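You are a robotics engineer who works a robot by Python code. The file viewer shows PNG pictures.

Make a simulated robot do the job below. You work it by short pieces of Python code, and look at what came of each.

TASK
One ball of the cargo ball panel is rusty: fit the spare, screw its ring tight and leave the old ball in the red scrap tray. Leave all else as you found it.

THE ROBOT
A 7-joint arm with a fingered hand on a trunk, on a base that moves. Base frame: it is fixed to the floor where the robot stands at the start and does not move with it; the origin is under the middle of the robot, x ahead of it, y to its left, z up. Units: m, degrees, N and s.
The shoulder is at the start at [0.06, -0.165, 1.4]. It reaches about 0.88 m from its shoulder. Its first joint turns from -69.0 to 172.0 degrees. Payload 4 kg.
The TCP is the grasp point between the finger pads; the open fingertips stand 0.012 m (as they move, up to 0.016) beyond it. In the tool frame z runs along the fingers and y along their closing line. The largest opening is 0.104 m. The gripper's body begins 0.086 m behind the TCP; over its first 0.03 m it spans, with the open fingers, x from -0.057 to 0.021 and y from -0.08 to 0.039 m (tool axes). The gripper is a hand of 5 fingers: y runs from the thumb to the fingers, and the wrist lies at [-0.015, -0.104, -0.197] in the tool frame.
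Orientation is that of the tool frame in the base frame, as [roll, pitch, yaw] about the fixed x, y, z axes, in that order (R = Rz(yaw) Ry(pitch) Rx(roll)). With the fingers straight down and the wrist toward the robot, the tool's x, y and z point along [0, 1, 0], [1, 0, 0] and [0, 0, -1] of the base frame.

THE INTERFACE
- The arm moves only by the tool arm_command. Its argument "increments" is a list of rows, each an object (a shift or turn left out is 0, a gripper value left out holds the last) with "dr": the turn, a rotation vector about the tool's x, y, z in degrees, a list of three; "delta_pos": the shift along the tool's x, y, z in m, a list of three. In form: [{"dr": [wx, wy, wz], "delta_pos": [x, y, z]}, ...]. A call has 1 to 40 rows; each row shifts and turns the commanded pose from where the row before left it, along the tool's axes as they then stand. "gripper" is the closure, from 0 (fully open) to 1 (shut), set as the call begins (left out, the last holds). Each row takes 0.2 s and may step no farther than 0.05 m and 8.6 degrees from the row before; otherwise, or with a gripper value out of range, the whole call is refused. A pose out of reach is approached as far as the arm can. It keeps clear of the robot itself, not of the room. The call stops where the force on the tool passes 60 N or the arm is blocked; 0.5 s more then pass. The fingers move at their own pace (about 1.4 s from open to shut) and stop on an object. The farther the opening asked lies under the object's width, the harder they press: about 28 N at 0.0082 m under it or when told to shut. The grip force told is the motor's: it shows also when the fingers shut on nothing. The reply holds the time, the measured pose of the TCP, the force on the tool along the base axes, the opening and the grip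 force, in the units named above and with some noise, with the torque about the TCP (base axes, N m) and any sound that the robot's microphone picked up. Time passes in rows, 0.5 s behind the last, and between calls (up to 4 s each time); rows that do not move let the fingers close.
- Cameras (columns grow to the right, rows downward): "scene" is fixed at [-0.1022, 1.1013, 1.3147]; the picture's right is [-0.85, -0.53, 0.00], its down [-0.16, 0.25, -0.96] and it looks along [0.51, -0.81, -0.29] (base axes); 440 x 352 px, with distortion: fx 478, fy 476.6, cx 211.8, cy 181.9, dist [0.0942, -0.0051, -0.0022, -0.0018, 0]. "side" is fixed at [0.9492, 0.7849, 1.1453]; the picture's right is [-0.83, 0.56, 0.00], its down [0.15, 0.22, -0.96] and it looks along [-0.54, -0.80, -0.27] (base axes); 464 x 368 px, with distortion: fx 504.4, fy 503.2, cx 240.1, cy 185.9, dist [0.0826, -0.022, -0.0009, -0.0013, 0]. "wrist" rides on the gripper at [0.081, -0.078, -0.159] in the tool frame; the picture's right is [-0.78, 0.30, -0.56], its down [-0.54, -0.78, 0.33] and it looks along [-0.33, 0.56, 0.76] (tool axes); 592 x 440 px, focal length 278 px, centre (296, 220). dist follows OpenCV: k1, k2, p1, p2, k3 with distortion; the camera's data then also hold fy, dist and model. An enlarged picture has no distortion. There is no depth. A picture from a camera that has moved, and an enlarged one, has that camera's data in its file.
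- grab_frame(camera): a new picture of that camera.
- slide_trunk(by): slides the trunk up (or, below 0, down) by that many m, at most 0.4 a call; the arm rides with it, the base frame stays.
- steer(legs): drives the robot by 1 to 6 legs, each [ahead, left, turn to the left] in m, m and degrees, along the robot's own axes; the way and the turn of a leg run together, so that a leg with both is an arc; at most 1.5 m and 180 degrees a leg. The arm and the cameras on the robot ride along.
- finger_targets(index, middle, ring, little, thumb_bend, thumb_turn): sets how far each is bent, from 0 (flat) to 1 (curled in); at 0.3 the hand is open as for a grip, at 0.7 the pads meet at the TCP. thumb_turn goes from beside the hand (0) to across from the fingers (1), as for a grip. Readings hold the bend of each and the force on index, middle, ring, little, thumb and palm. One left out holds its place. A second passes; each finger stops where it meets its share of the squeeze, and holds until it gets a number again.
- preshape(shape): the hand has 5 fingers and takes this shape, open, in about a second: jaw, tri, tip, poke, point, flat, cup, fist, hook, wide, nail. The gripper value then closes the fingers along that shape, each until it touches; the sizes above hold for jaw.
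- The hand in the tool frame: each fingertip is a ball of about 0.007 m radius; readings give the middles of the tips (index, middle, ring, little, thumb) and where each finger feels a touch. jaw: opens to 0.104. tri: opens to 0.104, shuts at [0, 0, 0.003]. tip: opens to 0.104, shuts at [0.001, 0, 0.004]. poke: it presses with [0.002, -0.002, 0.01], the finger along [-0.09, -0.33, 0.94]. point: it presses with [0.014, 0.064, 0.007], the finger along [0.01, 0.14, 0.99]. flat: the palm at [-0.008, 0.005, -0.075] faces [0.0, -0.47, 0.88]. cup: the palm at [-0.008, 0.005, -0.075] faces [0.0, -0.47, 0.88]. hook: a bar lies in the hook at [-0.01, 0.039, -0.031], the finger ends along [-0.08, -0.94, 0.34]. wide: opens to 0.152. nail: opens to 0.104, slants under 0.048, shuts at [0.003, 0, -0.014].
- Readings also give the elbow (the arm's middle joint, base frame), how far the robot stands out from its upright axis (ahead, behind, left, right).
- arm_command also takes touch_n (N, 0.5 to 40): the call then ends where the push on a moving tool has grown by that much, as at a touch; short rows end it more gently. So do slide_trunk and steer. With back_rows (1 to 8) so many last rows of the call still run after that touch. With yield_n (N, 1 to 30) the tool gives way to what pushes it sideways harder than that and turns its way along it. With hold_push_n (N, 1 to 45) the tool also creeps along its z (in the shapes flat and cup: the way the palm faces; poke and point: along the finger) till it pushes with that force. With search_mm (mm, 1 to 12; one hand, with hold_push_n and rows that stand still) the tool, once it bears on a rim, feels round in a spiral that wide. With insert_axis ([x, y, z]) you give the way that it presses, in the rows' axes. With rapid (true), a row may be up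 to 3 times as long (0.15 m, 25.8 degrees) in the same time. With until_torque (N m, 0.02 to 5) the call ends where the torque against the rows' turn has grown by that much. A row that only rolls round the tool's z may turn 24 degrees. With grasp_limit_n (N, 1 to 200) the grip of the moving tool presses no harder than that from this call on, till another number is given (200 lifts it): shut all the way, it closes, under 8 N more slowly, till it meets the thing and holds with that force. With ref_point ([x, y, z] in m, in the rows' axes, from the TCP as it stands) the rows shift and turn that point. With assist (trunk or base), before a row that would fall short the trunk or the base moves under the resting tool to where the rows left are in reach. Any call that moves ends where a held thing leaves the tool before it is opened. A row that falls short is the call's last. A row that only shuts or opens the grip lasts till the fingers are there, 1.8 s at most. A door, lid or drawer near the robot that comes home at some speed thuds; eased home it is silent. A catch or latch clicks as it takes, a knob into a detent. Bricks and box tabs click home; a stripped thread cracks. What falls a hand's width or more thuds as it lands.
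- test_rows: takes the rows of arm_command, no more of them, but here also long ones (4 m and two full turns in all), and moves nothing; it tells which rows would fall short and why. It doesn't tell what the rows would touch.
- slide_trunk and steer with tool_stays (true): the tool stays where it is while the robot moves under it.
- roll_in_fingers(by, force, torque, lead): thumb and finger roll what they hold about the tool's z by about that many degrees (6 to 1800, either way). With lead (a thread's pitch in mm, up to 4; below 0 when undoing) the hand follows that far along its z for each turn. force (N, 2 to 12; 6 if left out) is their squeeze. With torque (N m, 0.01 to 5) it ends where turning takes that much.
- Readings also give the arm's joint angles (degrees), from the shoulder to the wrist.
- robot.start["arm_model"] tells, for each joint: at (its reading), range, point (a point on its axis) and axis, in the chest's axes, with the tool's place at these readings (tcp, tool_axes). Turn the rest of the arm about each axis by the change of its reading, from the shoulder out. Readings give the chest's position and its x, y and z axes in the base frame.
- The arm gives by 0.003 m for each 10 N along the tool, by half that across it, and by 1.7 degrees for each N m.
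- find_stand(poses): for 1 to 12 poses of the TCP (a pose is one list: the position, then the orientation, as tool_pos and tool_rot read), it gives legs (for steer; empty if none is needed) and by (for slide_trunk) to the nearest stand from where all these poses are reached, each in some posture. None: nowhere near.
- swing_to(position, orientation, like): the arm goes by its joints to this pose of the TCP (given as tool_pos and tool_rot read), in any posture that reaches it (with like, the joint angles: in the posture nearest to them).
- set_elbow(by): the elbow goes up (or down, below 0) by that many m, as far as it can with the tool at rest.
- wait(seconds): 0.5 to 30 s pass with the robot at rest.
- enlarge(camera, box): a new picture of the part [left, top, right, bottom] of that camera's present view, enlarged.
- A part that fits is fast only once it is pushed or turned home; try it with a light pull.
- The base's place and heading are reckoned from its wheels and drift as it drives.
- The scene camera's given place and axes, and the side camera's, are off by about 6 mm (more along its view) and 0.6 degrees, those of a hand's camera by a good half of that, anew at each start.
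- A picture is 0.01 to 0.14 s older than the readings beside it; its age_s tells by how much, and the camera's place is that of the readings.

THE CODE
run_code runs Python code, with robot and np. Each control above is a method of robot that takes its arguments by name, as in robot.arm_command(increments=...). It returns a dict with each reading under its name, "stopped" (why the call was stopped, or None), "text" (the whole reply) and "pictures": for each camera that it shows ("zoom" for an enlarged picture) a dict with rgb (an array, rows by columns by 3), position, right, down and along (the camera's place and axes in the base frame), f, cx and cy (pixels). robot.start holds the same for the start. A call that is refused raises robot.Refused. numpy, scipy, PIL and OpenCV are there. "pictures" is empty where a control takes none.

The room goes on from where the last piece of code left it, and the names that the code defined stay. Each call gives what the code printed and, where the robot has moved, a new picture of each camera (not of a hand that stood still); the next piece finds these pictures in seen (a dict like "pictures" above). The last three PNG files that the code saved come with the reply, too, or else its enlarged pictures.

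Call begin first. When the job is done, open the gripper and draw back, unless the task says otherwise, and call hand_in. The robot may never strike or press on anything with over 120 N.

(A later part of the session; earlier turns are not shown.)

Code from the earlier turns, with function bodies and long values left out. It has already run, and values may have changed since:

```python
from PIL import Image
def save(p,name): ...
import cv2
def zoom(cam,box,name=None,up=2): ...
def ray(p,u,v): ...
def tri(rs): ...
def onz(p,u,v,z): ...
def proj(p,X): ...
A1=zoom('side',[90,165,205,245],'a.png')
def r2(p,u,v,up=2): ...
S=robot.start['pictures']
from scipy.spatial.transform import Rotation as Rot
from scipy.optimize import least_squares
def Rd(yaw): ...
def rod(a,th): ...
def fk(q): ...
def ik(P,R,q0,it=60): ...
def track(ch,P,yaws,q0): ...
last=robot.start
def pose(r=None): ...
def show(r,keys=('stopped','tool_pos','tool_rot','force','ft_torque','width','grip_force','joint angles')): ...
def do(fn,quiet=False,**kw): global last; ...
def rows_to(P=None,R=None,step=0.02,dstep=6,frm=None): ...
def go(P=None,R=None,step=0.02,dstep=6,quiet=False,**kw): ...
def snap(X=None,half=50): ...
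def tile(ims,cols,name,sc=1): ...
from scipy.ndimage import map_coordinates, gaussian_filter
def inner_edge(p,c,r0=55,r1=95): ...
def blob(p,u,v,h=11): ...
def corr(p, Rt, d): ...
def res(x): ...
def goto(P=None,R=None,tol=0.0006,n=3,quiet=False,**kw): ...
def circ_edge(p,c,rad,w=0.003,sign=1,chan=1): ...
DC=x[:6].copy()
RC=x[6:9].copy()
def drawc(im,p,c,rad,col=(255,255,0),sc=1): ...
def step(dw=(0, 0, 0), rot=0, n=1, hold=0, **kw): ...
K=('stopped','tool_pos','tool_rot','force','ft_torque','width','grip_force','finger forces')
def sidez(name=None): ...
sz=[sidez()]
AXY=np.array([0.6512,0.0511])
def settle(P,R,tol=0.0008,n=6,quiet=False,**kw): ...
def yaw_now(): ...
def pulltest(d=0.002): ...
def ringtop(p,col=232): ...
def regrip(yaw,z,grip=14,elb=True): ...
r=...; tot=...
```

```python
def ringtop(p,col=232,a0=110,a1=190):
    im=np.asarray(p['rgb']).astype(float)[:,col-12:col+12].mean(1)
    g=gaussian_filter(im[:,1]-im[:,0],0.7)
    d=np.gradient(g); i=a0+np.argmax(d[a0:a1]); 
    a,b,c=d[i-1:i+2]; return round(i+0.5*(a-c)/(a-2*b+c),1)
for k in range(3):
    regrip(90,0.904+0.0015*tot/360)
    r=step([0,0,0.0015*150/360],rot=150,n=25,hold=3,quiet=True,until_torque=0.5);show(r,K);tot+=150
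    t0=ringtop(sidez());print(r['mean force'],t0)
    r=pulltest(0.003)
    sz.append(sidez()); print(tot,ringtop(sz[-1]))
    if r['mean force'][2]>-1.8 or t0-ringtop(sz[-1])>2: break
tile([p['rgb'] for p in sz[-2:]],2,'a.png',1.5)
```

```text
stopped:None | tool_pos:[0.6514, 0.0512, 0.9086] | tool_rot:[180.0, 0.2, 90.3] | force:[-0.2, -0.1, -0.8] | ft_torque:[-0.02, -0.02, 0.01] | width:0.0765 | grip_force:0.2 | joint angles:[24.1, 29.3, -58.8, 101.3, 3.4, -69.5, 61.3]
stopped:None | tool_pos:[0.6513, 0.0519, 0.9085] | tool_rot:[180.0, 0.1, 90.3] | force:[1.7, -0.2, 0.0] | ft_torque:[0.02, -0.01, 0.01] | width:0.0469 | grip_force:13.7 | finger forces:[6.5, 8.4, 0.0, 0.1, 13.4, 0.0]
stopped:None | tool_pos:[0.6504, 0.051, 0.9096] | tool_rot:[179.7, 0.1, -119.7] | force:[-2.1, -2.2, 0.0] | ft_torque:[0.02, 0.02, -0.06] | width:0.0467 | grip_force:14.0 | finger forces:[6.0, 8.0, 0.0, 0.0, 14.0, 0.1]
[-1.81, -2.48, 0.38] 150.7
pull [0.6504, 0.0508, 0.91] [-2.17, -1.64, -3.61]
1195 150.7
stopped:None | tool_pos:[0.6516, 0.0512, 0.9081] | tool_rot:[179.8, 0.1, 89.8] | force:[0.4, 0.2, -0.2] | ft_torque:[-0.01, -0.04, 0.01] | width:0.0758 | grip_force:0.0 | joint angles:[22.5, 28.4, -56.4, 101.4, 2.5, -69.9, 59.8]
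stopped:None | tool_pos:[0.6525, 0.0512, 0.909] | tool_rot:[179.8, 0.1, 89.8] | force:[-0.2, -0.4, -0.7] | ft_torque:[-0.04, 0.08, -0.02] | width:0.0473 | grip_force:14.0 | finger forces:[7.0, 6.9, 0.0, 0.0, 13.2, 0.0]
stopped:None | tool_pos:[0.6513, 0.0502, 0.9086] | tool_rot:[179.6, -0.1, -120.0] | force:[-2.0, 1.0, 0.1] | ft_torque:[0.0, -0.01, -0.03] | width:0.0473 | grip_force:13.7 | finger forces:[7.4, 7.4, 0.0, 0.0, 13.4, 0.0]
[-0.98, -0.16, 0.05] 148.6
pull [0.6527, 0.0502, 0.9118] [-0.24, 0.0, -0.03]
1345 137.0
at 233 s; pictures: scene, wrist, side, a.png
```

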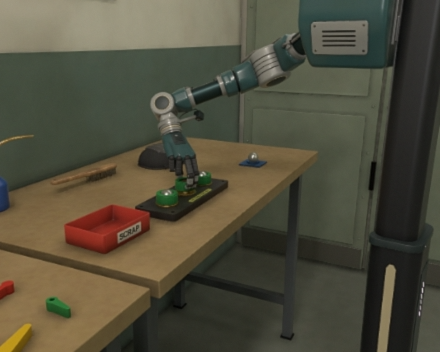

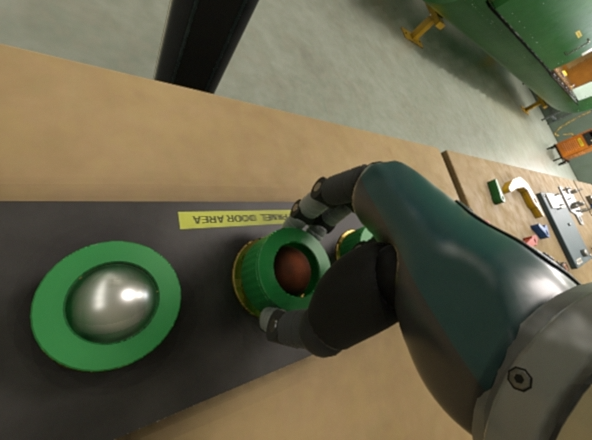

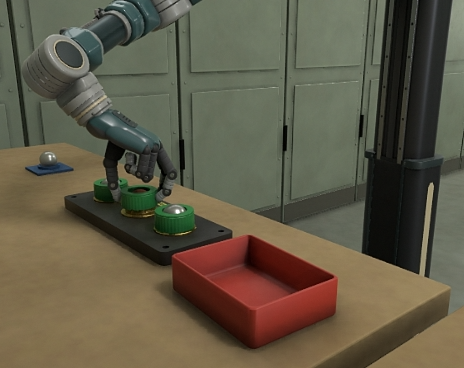

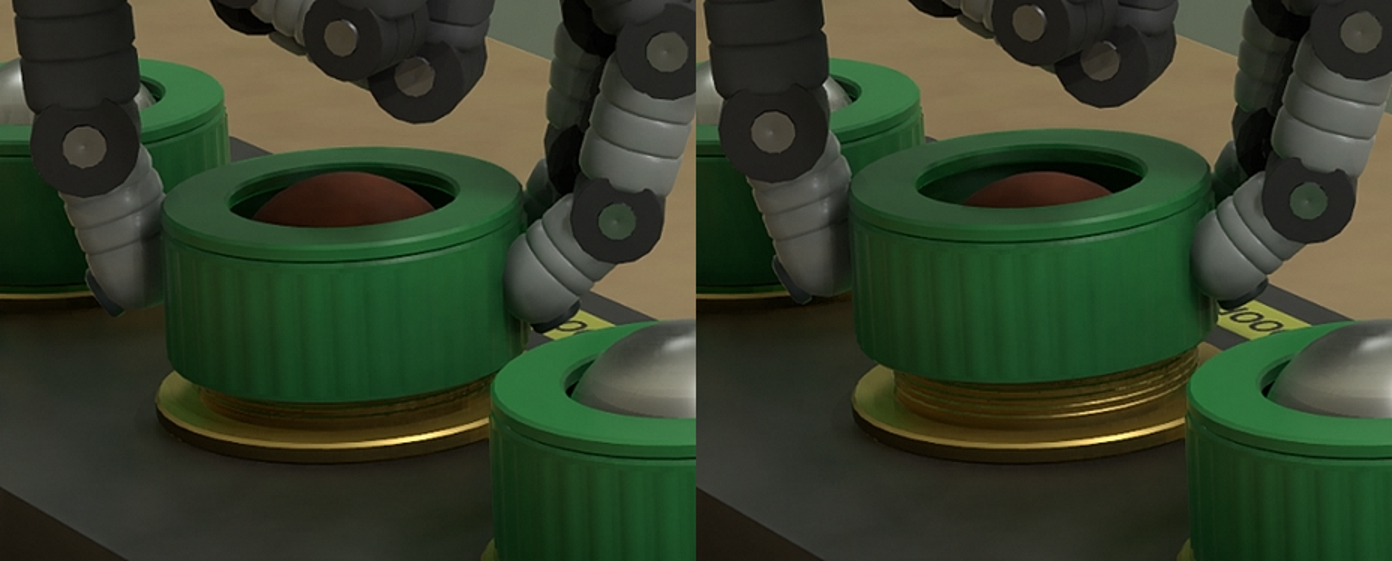

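```python
p,R=pose()
r=step([AXY[0]-p[0],AXY[1]-p[1],0.012],n=6,hold=1,touch_n=4)
r=step([0,0,0.04],n=10,hold=2,touch_n=4)
zoom('side',[90,135,205,230],'a.png');zoom('scene',[145,140,225,210],'b.png');zoom('wrist',[190,200,380,350],'c.png')
```

```text
stopped:None | tool_pos:[0.6506, 0.0508, 0.9258] | tool_rot:[179.7, 0.0, -120.1] | force:[0.8, 0.3, -0.6] | ft_torque:[0.0, -0.02, -0.01] | width:0.0477 | grip_force:14.2 | joint angles:[58.4, 19.5, -81.7, 57.1, 100.3, -87.6, -117.1]
stopped:None | tool_pos:[0.6514, 0.0508, 0.9655] | tool_rot:[179.7, -0.1, -120.1] | force:[-0.1, 0.6, -0.9] | ft_torque:[0.01, 0.01, -0.03] | width:0.0477 | grip_force:14.1 | joint angles:[61.4, 22.4, -81.4, 63.7, 102.3, -89.5, -112.6]
at 237 s; pictures: scene, wrist, side, a.png, b.png, c.png
```

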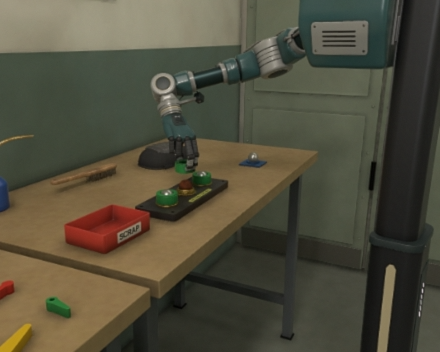

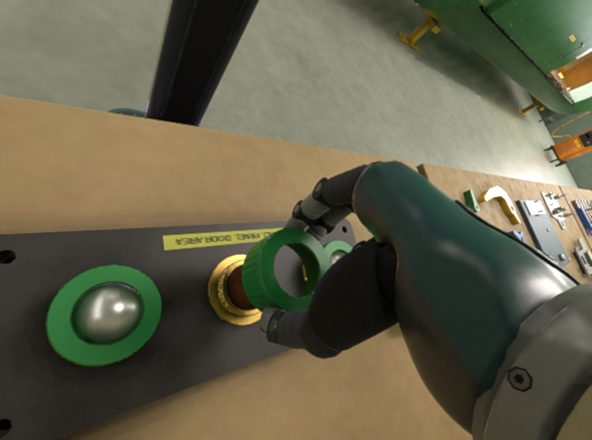

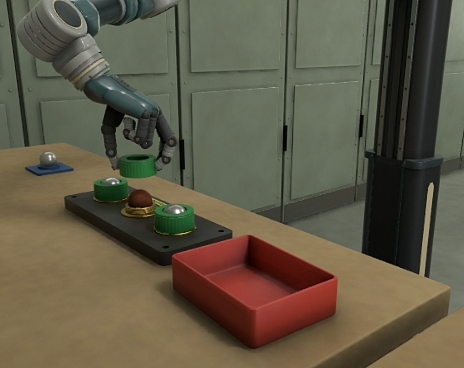

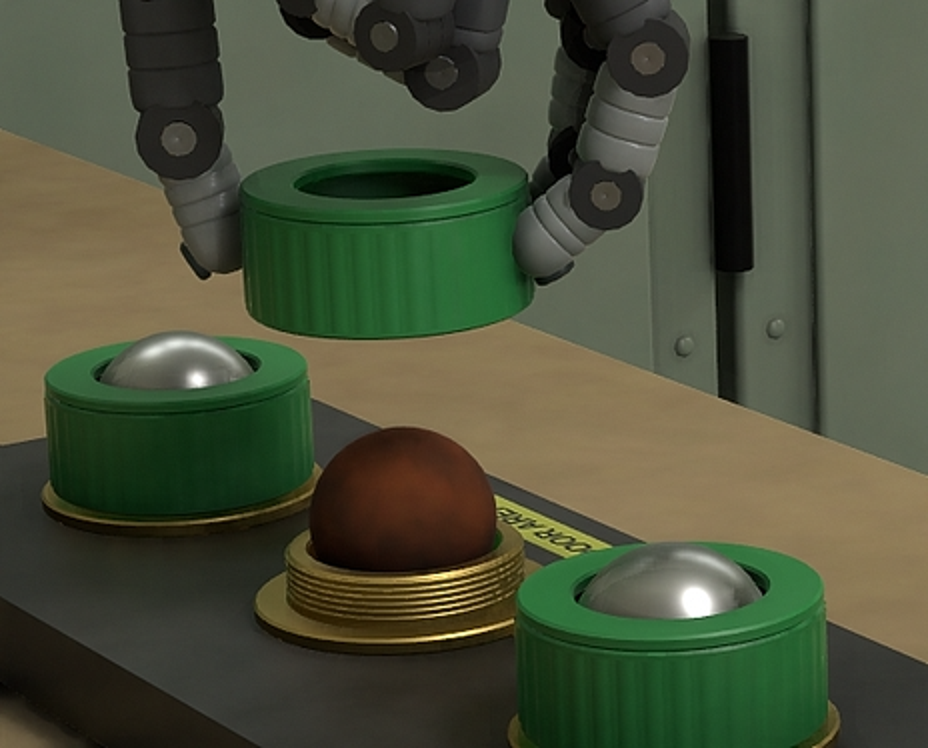

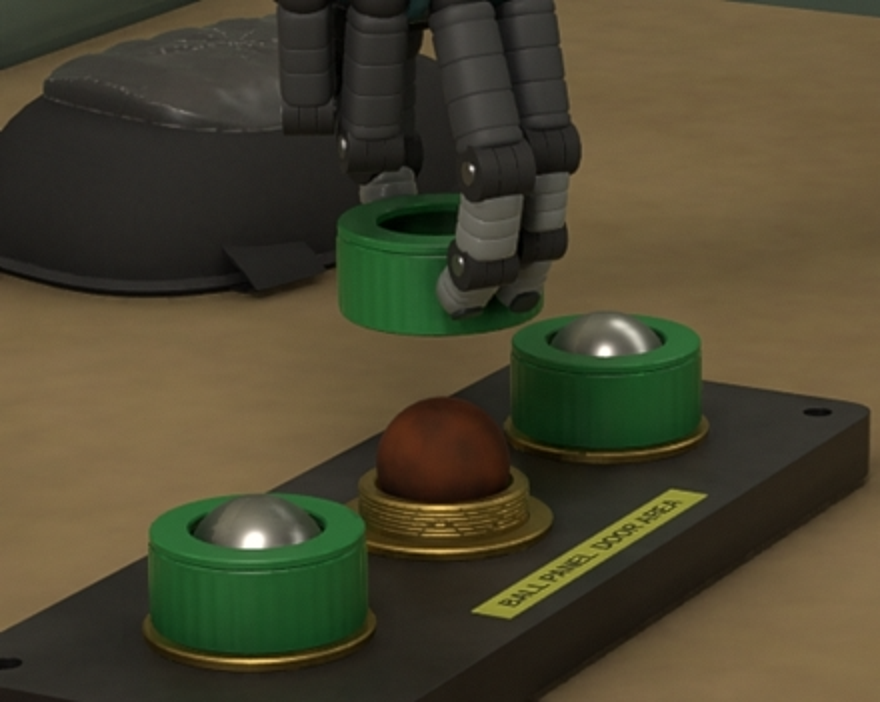

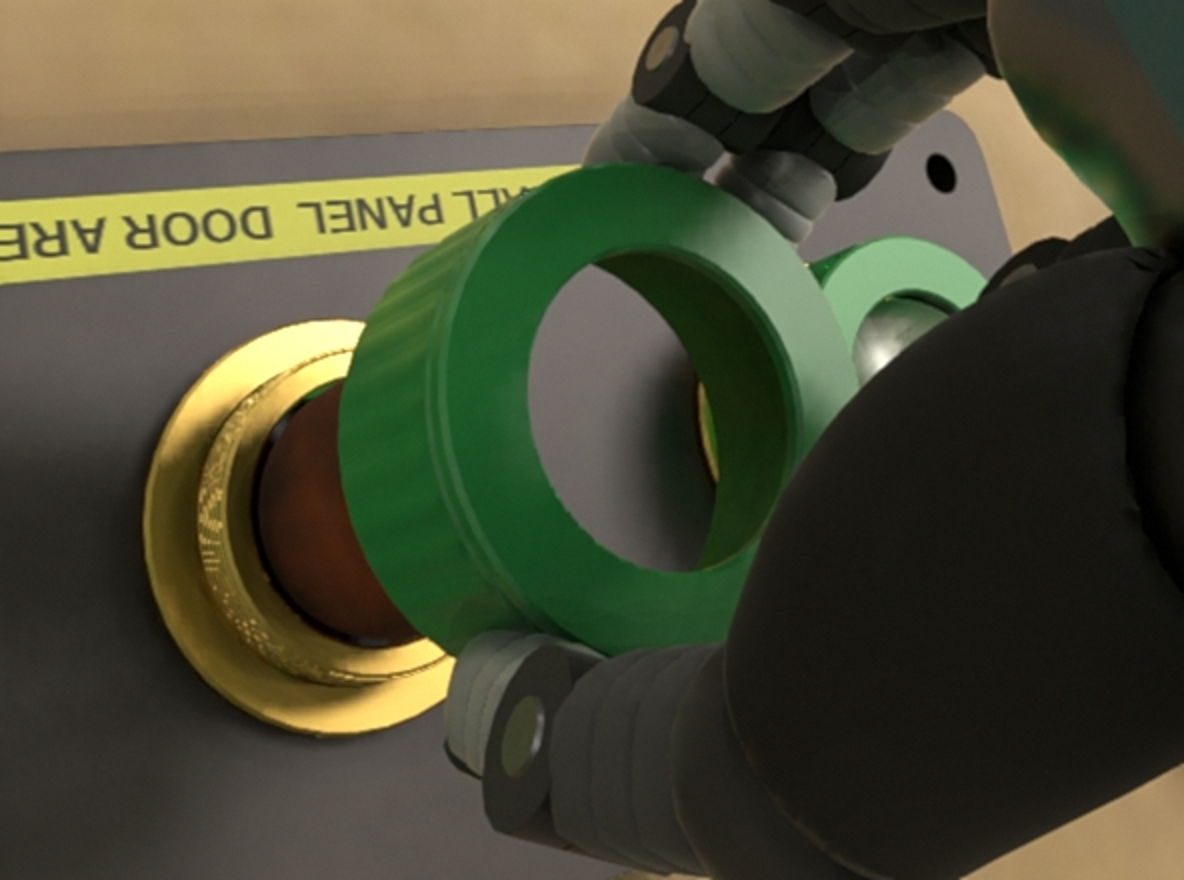

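```python
PR=np.array([0.57,-0.19])
rows=rows_to([PR[0],PR[1],0.97],Rd(190))
print(robot.test_rows(increments=rows+[{'delta_pos':[0,0,0.1]}])['text'])
r=goto([PR[0],PR[1],0.97],Rd(190),n=0,step=0.015)
r=settle(np.r_[PR,0.895],Rd(190),step=0.01,tol=0.002)
zoom('side',[50,120,230,240],'a.png');
```

```text
every row is in reach
fingertips at the last pose, as now bent (base frame): [[0.557, -0.162, 0.865], [0.573, -0.158, 0.865], [0.595, -0.189, 0.935], [0.607, -0.189, 0.939], [0.576, -0.223, 0.866]]
stopped:None | tool_pos:[0.5687, -0.1922, 0.9698] | tool_rot:[179.7, 0.0, -169.9] | force:[-0.6, -0.2, -0.6] | ft_torque:[0.03, -0.01, -0.03] | width:0.047 | grip_force:13.7 | joint angles:[44.3, 68.5, -70.9, 89.6, 114.5, -64.5, -96.4]
stopped:None | tool_pos:[0.5702, -0.1892, 0.8936] | tool_rot:[-179.9, 0.0, -169.8] | force:[0.4, -0.5, -0.4] | ft_torque:[-0.01, 0.0, -0.02] | width:0.0472 | grip_force:14.1 | joint angles:[40.3, 61.3, -73.4, 78.8, 114.3, -60.3, -103.6]
at 244 s; pictures: scene, wrist, side, a.png
```

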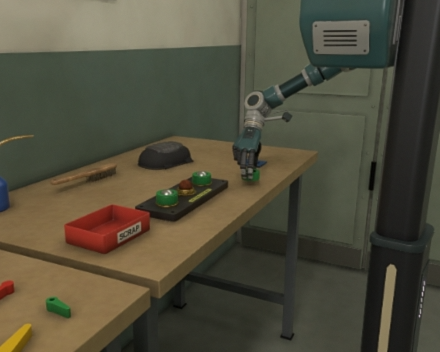

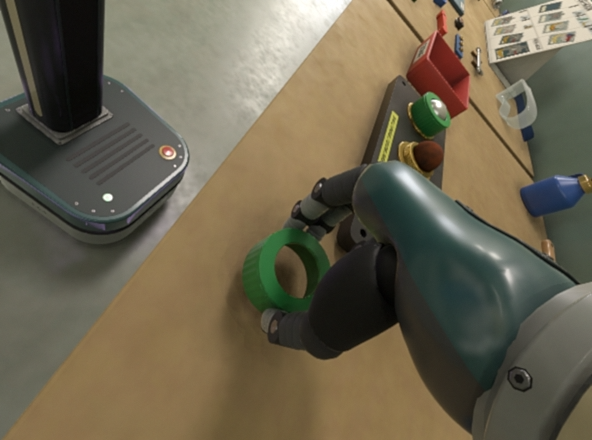

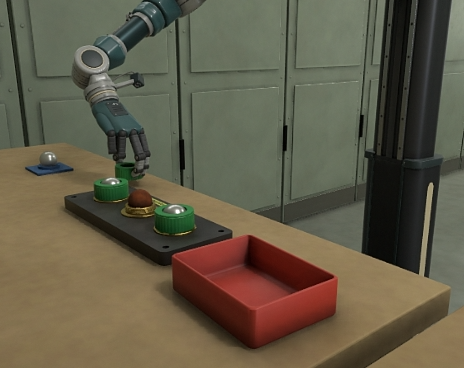

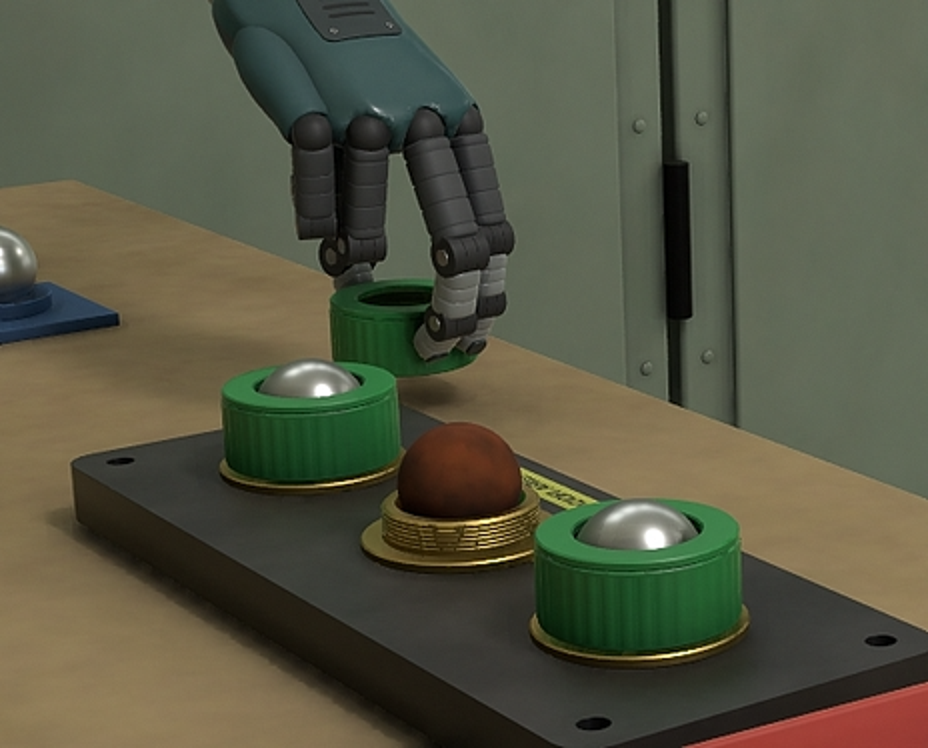

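```python
r=step([0,0,-0.028],n=28,touch_n=2.5,quiet=True);show(r,K);print(r.get('touch'))
r=do('wait',seconds=0.6);print(r['mean force'])
RP=pose()[0].copy()
if r['tool_pos'][2]>0.868:
    r=step(hold=4,gripper=0.25)
    r=step([0,0,0.08],n=8,hold=1)
    vr=snap(np.r_[PR,0.885],60);tile([vr['zoom']['rgb']],1,'a.png',1.5)
```

```text
stopped:stopped in row 20: the force on the tool changed by as much as was asked; the commanded pose now lies on the row's line, as far along as the tool got | tool_pos:[0.5709, -0.1879, 0.8782] | tool_rot:[180.0, 0.0, -169.8] | force:[-0.2, -0.4, 0.5] | ft_torque:[0.02, 0.02, -0.02] | width:0.0471 | grip_force:14.0 | finger forces:[7.0, 6.6, 0.0, 0.0, 13.5, 0.0]
[[0.0068, 0.0252, 0.0042], [-0.009, 0.0252, 0.004], None, None, [-0.0013, -0.0281, 0.0039]]
stopped:None | tool_pos:[0.571, -0.1879, 0.8782] | tool_rot:[180.0, 0.0, -169.8] | force:[-0.7, -0.9, -0.2] | ft_torque:[0.03, 0.0, 0.0] | width:0.0471 | grip_force:14.3 | joint angles:[39.0, 59.4, -73.2, 76.1, 114.4, -59.8, -105.5]
[-0.13, -0.43, 0.25]
stopped:None | tool_pos:[0.5711, -0.1879, 0.8781] | tool_rot:[180.0, 0.0, -169.8] | force:[0.2, -0.3, -0.3] | ft_torque:[0.03, 0.01, 0.0] | width:0.0775 | grip_force:0.1 | joint angles:[39.0, 59.4, -73.2, 76.1, 114.3, -59.8, -105.4]
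stopped:None | tool_pos:[0.5711, -0.189, 0.9572] | tool_rot:[-180.0, -0.1, -169.8] | force:[0.7, 0.0, 0.3] | ft_torque:[-0.02, 0.01, 0.01] | width:0.0775 | grip_force:0.0 | joint angles:[42.9, 67.2, -70.1, 88.3, 113.3, -64.0, -96.7]
at 253 s; pictures: scene, wrist, side, a.png
```

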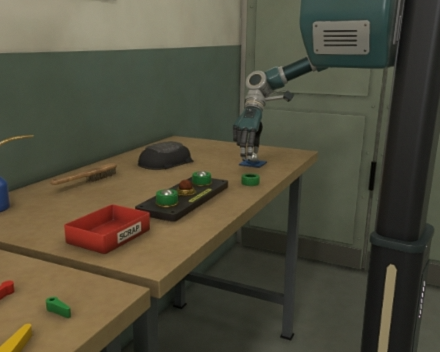

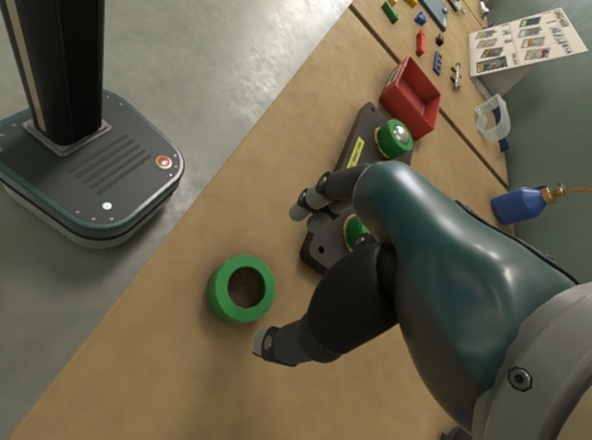

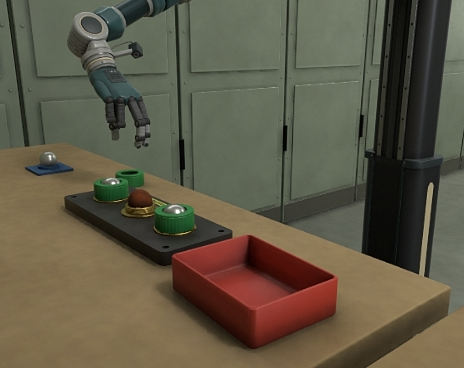

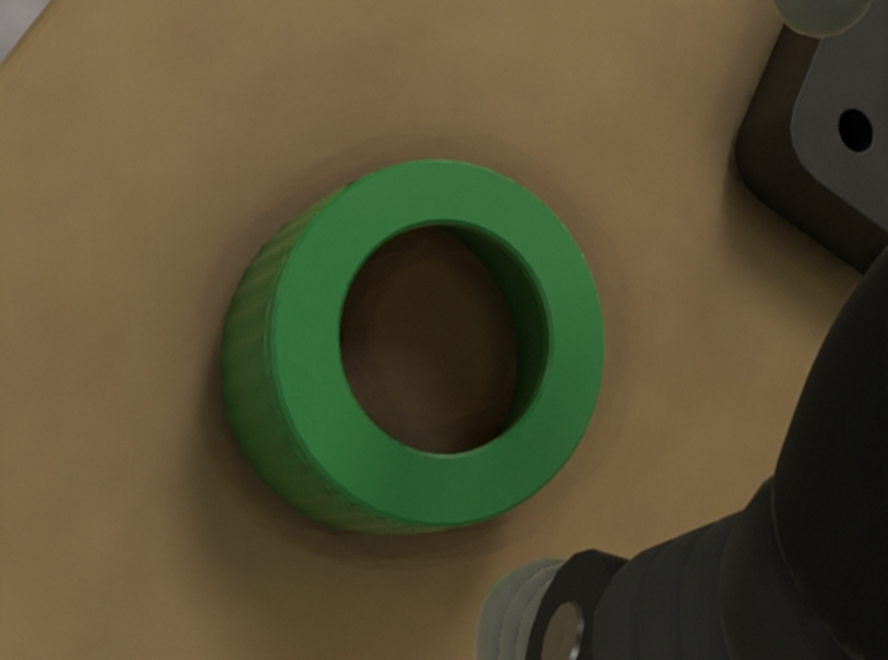

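```python
print('kneepad',onz(S['scene'],138,165,0.862),onz(S['scene'],165,168,0.862),onz(S['scene'],193,162,0.862))
SP=np.array([0.677,-0.405,0.888])
vs=[]
for P,yaw in (([0.64,-0.39,0.975],120),([0.677,-0.405,0.965],70),([0.70,-0.44,0.965],100)):
    print(robot.test_rows(increments=rows_to(P,Rd(yaw))[:40])['text'].split('\n')[0])
    r=goto(P,Rd(yaw),n=0); do('wait',quiet=True,seconds=0.5)
    vs.append(snap(SP,50))
tile([v['zoom']['rgb'] for v in vs],3,'a.png')
```

```text
kneepad [ 1.0171 -0.1721  0.862 ] [ 0.9102 -0.192   0.862 ] [ 0.8739 -0.3142  0.862 ]
every row is in reach
stopped:None | tool_pos:[0.6362, -0.3906, 0.9758] | tool_rot:[179.9, 0.0, 119.7] | force:[0.3, 0.4, -0.5] | ft_torque:[-0.03, -0.03, 0.04] | width:0.0775 | grip_force:0.0 | joint angles:[37.5, 78.1, -66.4, 73.1, 126.7, -35.3, -63.5]
every row is in reach
stopped:None | tool_pos:[0.6785, -0.4048, 0.9656] | tool_rot:[179.9, 0.2, 69.9] | force:[0.0, -0.3, -0.4] | ft_torque:[0.02, 0.03, -0.01] | width:0.0775 | grip_force:0.0 | joint angles:[48.8, 75.5, -79.8, 81.9, 49.3, -29.7, 52.7]
every row is in reach
stopped:None | tool_pos:[0.7008, -0.4399, 0.9664] | tool_rot:[-179.9, -0.5, 100.0] | force:[-0.6, 0.6, 0.2] | ft_torque:[0.0, -0.01, -0.01] | width:0.0775 | grip_force:0.1 | joint angles:[46.7, 68.8, -70.6, 56.9, 117.4, -32.9, -44.1]
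at 262 s; pictures: scene, wrist, side, a.png
```

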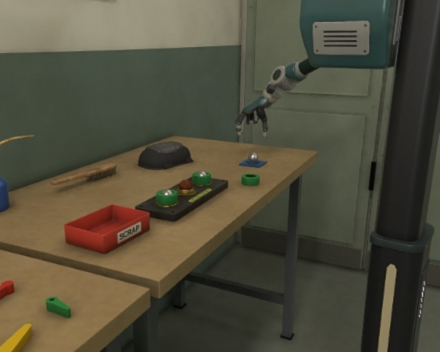

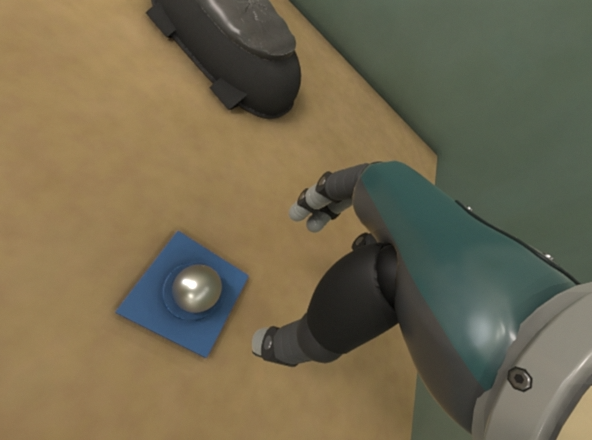

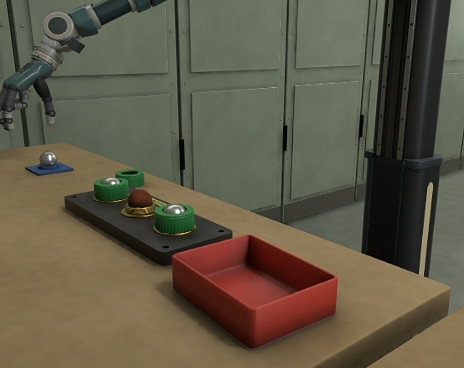

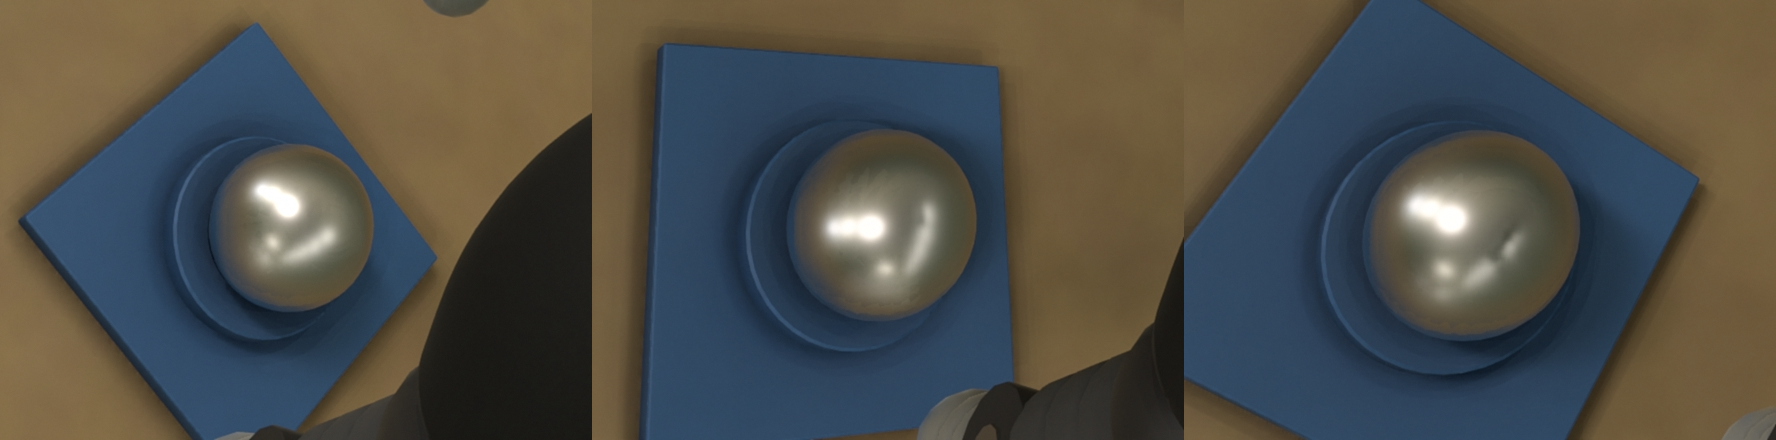

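```python
def sphere_fit(obs,c0,r0=0.0183):
    def f(x):
        out=[]
        for p,pts in obs:
            for u,v in pts:
                o,d=ray(p,u,v); out.append(np.linalg.norm(np.cross(x[:3]-o,d))-x[3])
        return np.array(out)*1000
    s=least_squares(f,np.r_[c0,r0],x_scale=0.001); return s.x,np.sqrt(np.mean(s.fun**2))
cz=lambda v:corr(v['zoom'],v['pose'][1],DC)
obs=[(cz(vs[0]),[(209,228),(374,226),(295,143),(290,311)]),(cz(vs[1]),[(195,226),(384,220),(296,129),(286,321)]),(cz(vs[2]),[(179,240),(396,226),(298,130),(278,341)])]
xs,e=sphere_fit(obs,SP);print(xs,e);SP=xs[:3].copy()
vb=[]
OB=np.array([0.6515,0.0513,0.901])
goto([0.66,-0.2,0.98],Rd(90),n=0)
for P,yaw in (([0.66,0.0,0.975],90),([0.6515,0.0513,0.965],140),([0.6515,0.0513,0.965],96)):
    r=goto(P,Rd(yaw),n=0); do('wait',quiet=True,seconds=0.5)
    vb.append(snap(OB,50))
tile([v['zoom']['rgb'] for v in vb],3,'a.png')
```

```text
[ 0.6769 -0.4075  0.886   0.0189] 0.5718297698095404
stopped:None | tool_pos:[0.6603, -0.2007, 0.9776] | tool_rot:[179.8, 0.3, 89.8] | force:[0.3, 0.0, -0.9] | ft_torque:[-0.03, -0.01, 0.0] | width:0.0775 | grip_force:0.0 | joint angles:[45.4, 70.7, -76.8, 107.0, 31.4, -42.2, 60.6]
stopped:None | tool_pos:[0.6595, -0.0001, 0.9759] | tool_rot:[-179.8, -0.3, 89.9] | force:[-0.8, 0.2, 0.3] | ft_torque:[-0.03, 0.03, 0.0] | width:0.0775 | grip_force:0.0 | joint angles:[46.1, 45.0, -77.9, 111.6, 18.8, -69.6, 74.3]
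stopped:None | tool_pos:[0.6509, 0.0512, 0.9637] | tool_rot:[-179.9, 0.2, 140.2] | force:[1.2, 0.4, 0.1] | ft_torque:[0.0, -0.01, -0.05] | width:0.0775 | grip_force:0.0 | joint angles:[60.4, 45.2, -93.7, 103.1, 49.5, -36.2, 20.8]
stopped:None | tool_pos:[0.6516, 0.0502, 0.9678] | tool_rot:[179.7, 0.0, 96.0] | force:[0.8, 0.3, 0.2] | ft_torque:[-0.01, 0.0, 0.02] | width:0.0775 | grip_force:0.1 | joint angles:[45.6, 38.7, -79.3, 110.1, 16.5, -70.1, 71.6]
at 274 s; pictures: scene, wrist, side, a.png
```

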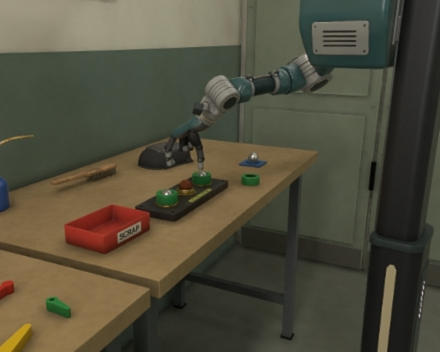

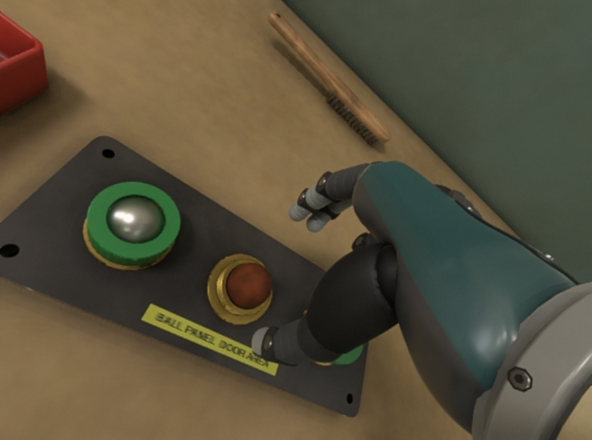

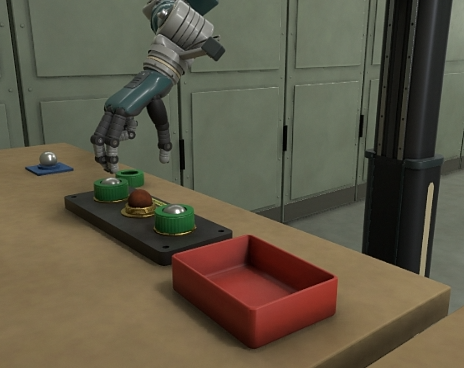

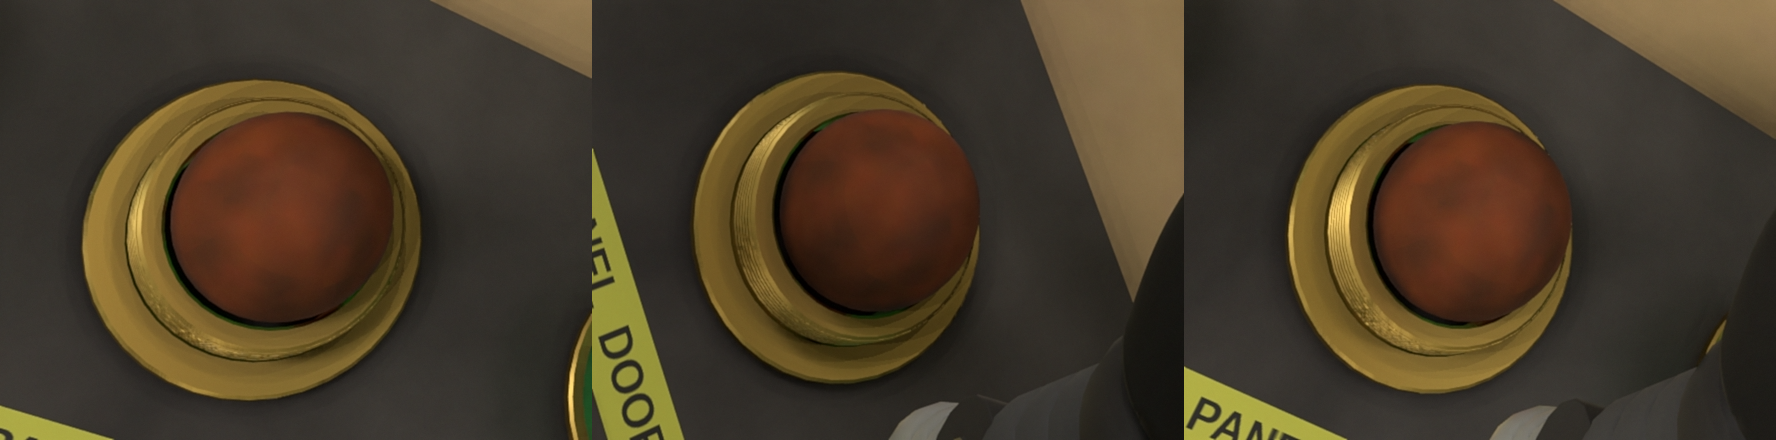

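```python
obs=[(cz(vb[0]),[(171,222),(393,214),(290,112),(275,323)]),(cz(vb[1]),[(188,212),(387,210),(294,109),(280,311)]),(cz(vb[2]),[(190,222),(388,220),(293,121),(286,321)])]
xs,e=sphere_fit(obs,OB);print(xs,e)
pz=sidez()
# side camera: shift it so that the known ring top (tight) projects where it was seen
o,d=r2(A1,399,291); t=(np.r_[AXY,RC[2]]-o)@d; SOFF=np.r_[AXY,RC[2]]-(o+t*d); print('side offset',SOFF)
def cs_(p):
    q=dict(p);q['position']=p['position']+SOFF;return q
im=cv2.resize(np.asarray(pz['rgb']).astype(np.uint8),None,fx=2,fy=2,interpolation=cv2.INTER_CUBIC)
q=cs_(pz)
drawc(im,q,np.r_[AXY,0.895],0.0232,(0,255,255),2)
drawc(im,q,np.r_[AXY,0.8823],0.0295,(255,0,255),2)
c=proj(q,np.r_[AXY,0.901])[0]; dist=(np.r_[AXY,0.901]-q['position'])@q['along']
cv2.circle(im,(int(c[0]*2+.5),int(c[1]*2+.5)),int(2*0.0183*q['f']/dist),(255,255,255),1)
Image.fromarray(im).save('a.png')
```

```text
[0.65   0.0516 0.9056 0.0185] 0.5682651054974698
side offset [ 0.0032 -0.0003 -0.0032]
at 274 s; pictures: a.png
```

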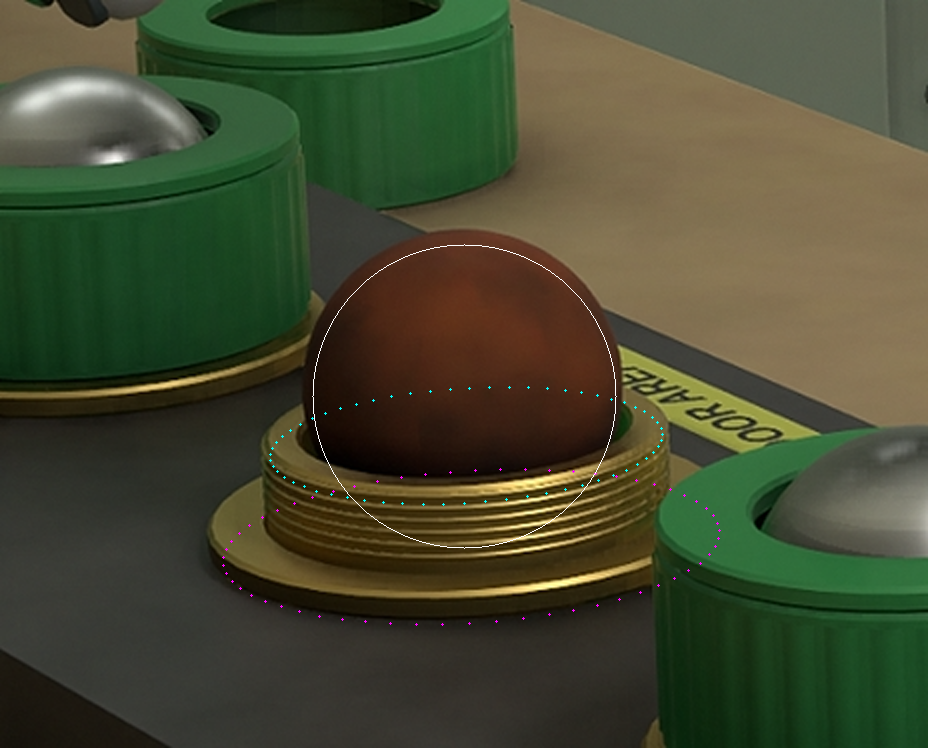

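```python
r=step(hold=3,gripper=0.48,quiet=True)
do('set_elbow',by=-0.04,quiet=True)
settle(np.r_[AXY,0.935],Rd(96),tol=0.0012)
settle(np.r_[AXY,0.908],Rd(96),tol=0.0009,step=0.004,touch_n=4)
print(last['fingertips'],last.get('touch'))
r=step(hold=6,gripper=0.9,grasp_limit_n=12,quiet=True);show(r,K);print(r['fingertips'],r.get('touch'),r['mean force'])
zoom('side',[90,150,205,245],'a.png');zoom('scene',[145,150,225,220],'b.png');
```

```text
stopped:None | tool_pos:[0.6517, 0.0513, 0.9341] | tool_rot:[-179.7, 0.0, 95.8] | force:[-0.4, 0.3, 0.5] | ft_torque:[-0.04, 0.01, 0.02] | width:0.0537 | grip_force:0.0 | joint angles:[33.2, 34.8, -67.3, 105.3, 11.3, -68.6, 62.7]
stopped:None | tool_pos:[0.6509, 0.0511, 0.9088] | tool_rot:[179.7, -0.1, 96.1] | force:[-0.6, 0.0, 0.6] | ft_torque:[-0.04, 0.01, 0.02] | width:0.0537 | grip_force:0.0 | joint angles:[31.1, 34.0, -67.9, 101.9, 8.5, -64.5, 63.4]
[[0.0096, 0.0336, 0.0043], [-0.0096, 0.0332, 0.0034], [-0.0258, -0.0072, -0.0552], [-0.0358, -0.0077, -0.0624], [-0.0005, -0.0348, 0.0027]] None
stopped:None | tool_pos:[0.6511, 0.0515, 0.9088] | tool_rot:[179.7, -0.1, 96.1] | force:[0.9, -0.4, 0.9] | ft_torque:[0.0, 0.01, 0.01] | width:0.0287 | grip_force:12.3 | finger forces:[6.3, 6.1, 0.1, 0.0, 11.7, 0.0]
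[[0.0091, 0.0216, 0.0037], [-0.0079, 0.0213, 0.0039], [-0.0251, -0.0051, -0.0645], [-0.037, -0.0055, -0.0699], [0.0003, -0.0236, 0.0031]] [[0.0072, 0.0173, 0.0047], [-0.0074, 0.017, 0.0039], None, None, [-0.0004, -0.0194, 0.0038]] [0.37, 0.08, 0.73]
at 286 s; pictures: scene, wrist, side, a.png, b.png
```

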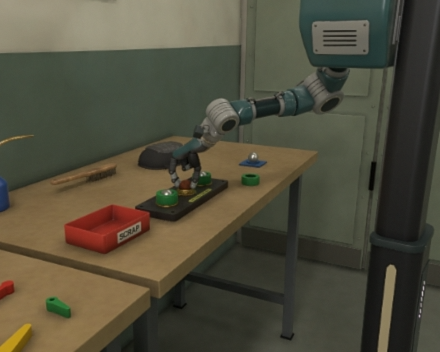

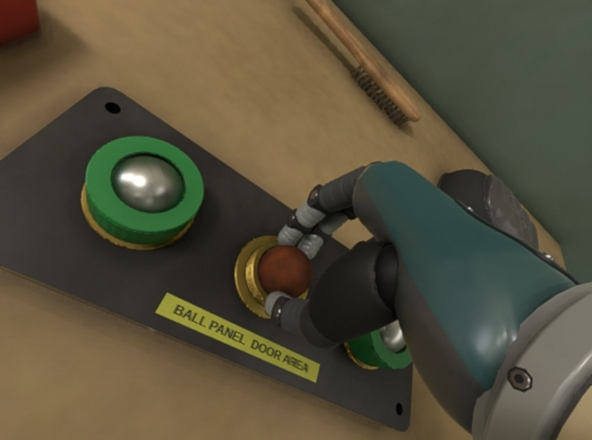

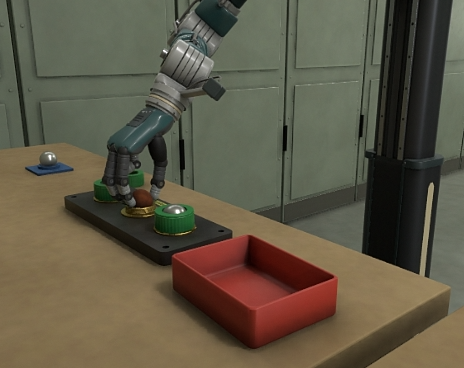

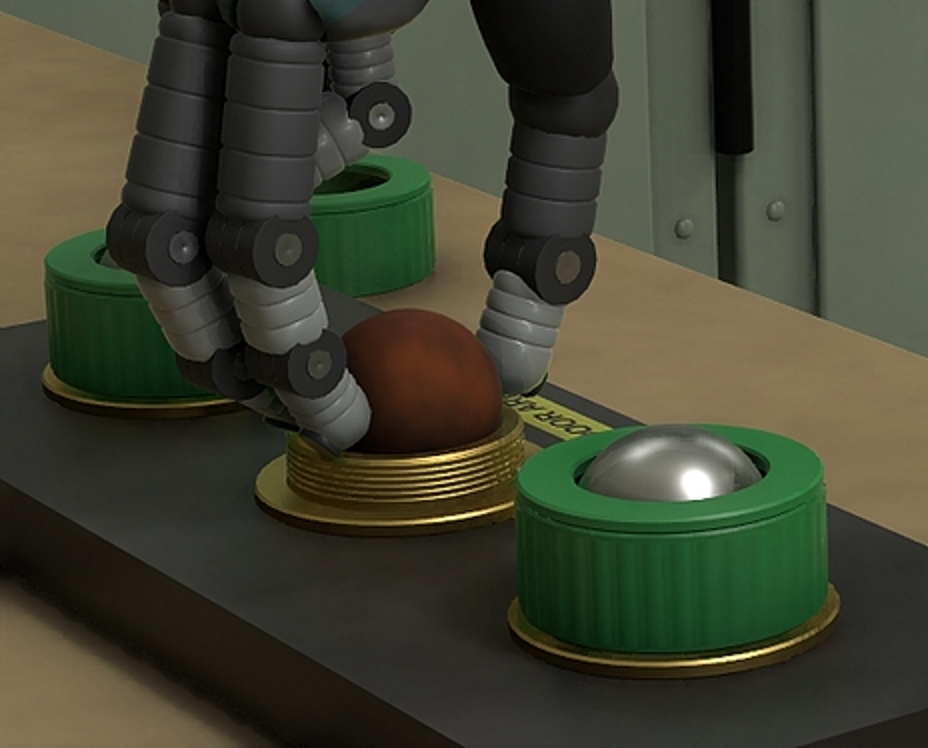

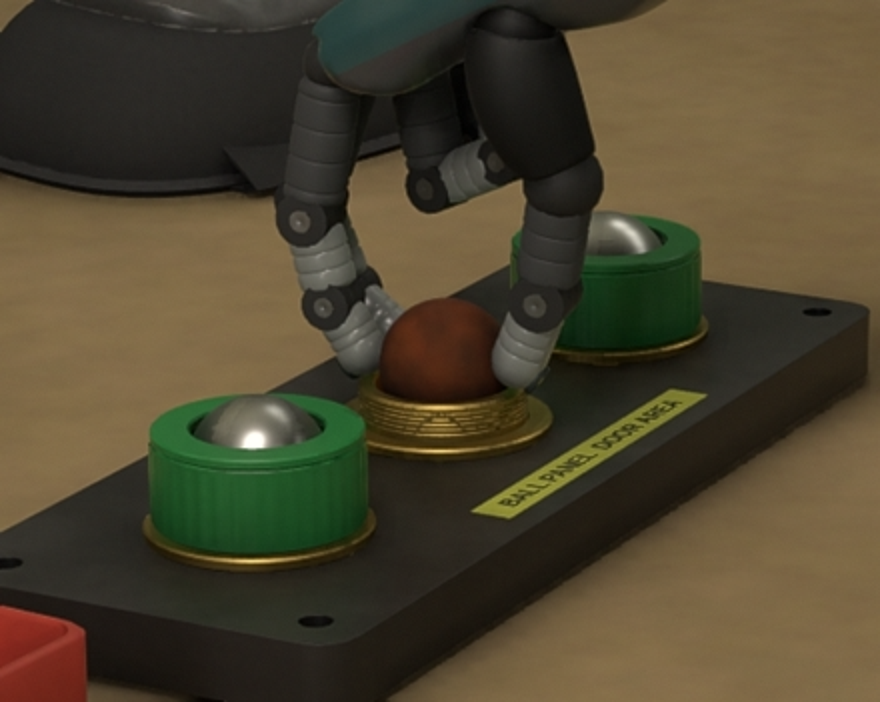

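```python
r=step([0,0,0.006],n=4,hold=4,quiet=True);show(r,K);print(r['mean force'],r.get('touch'))
a=sidez()
r=do('wait',seconds=2,quiet=True);show(r,K)
b=sidez()
tile([a['rgb'],b['rgb']],2,'a.png',1.5)
```

```text
stopped:None | tool_pos:[0.6518, 0.051, 0.913] | tool_rot:[179.7, -0.1, 96.1] | force:[0.0, 0.5, -1.7] | ft_torque:[0.0, -0.01, 0.0] | width:0.0285 | grip_force:12.0 | finger forces:[5.8, 5.6, 0.0, 0.0, 11.1, 0.0]
[0.21, 0.09, -2.12] [[0.0072, 0.0165, 0.0058], [-0.0072, 0.0167, 0.0056], None, None, [-0.0004, -0.0182, 0.004]]
stopped:None | tool_pos:[0.6517, 0.0511, 0.9129] | tool_rot:[179.7, -0.1, 96.1] | force:[0.0, -0.3, -2.1] | ft_torque:[0.0, -0.02, 0.01] | width:0.0279 | grip_force:12.4 | finger forces:[5.8, 4.8, 0.0, 0.1, 10.8, 0.0]
at 290 s; pictures: scene, wrist, side, a.png
```

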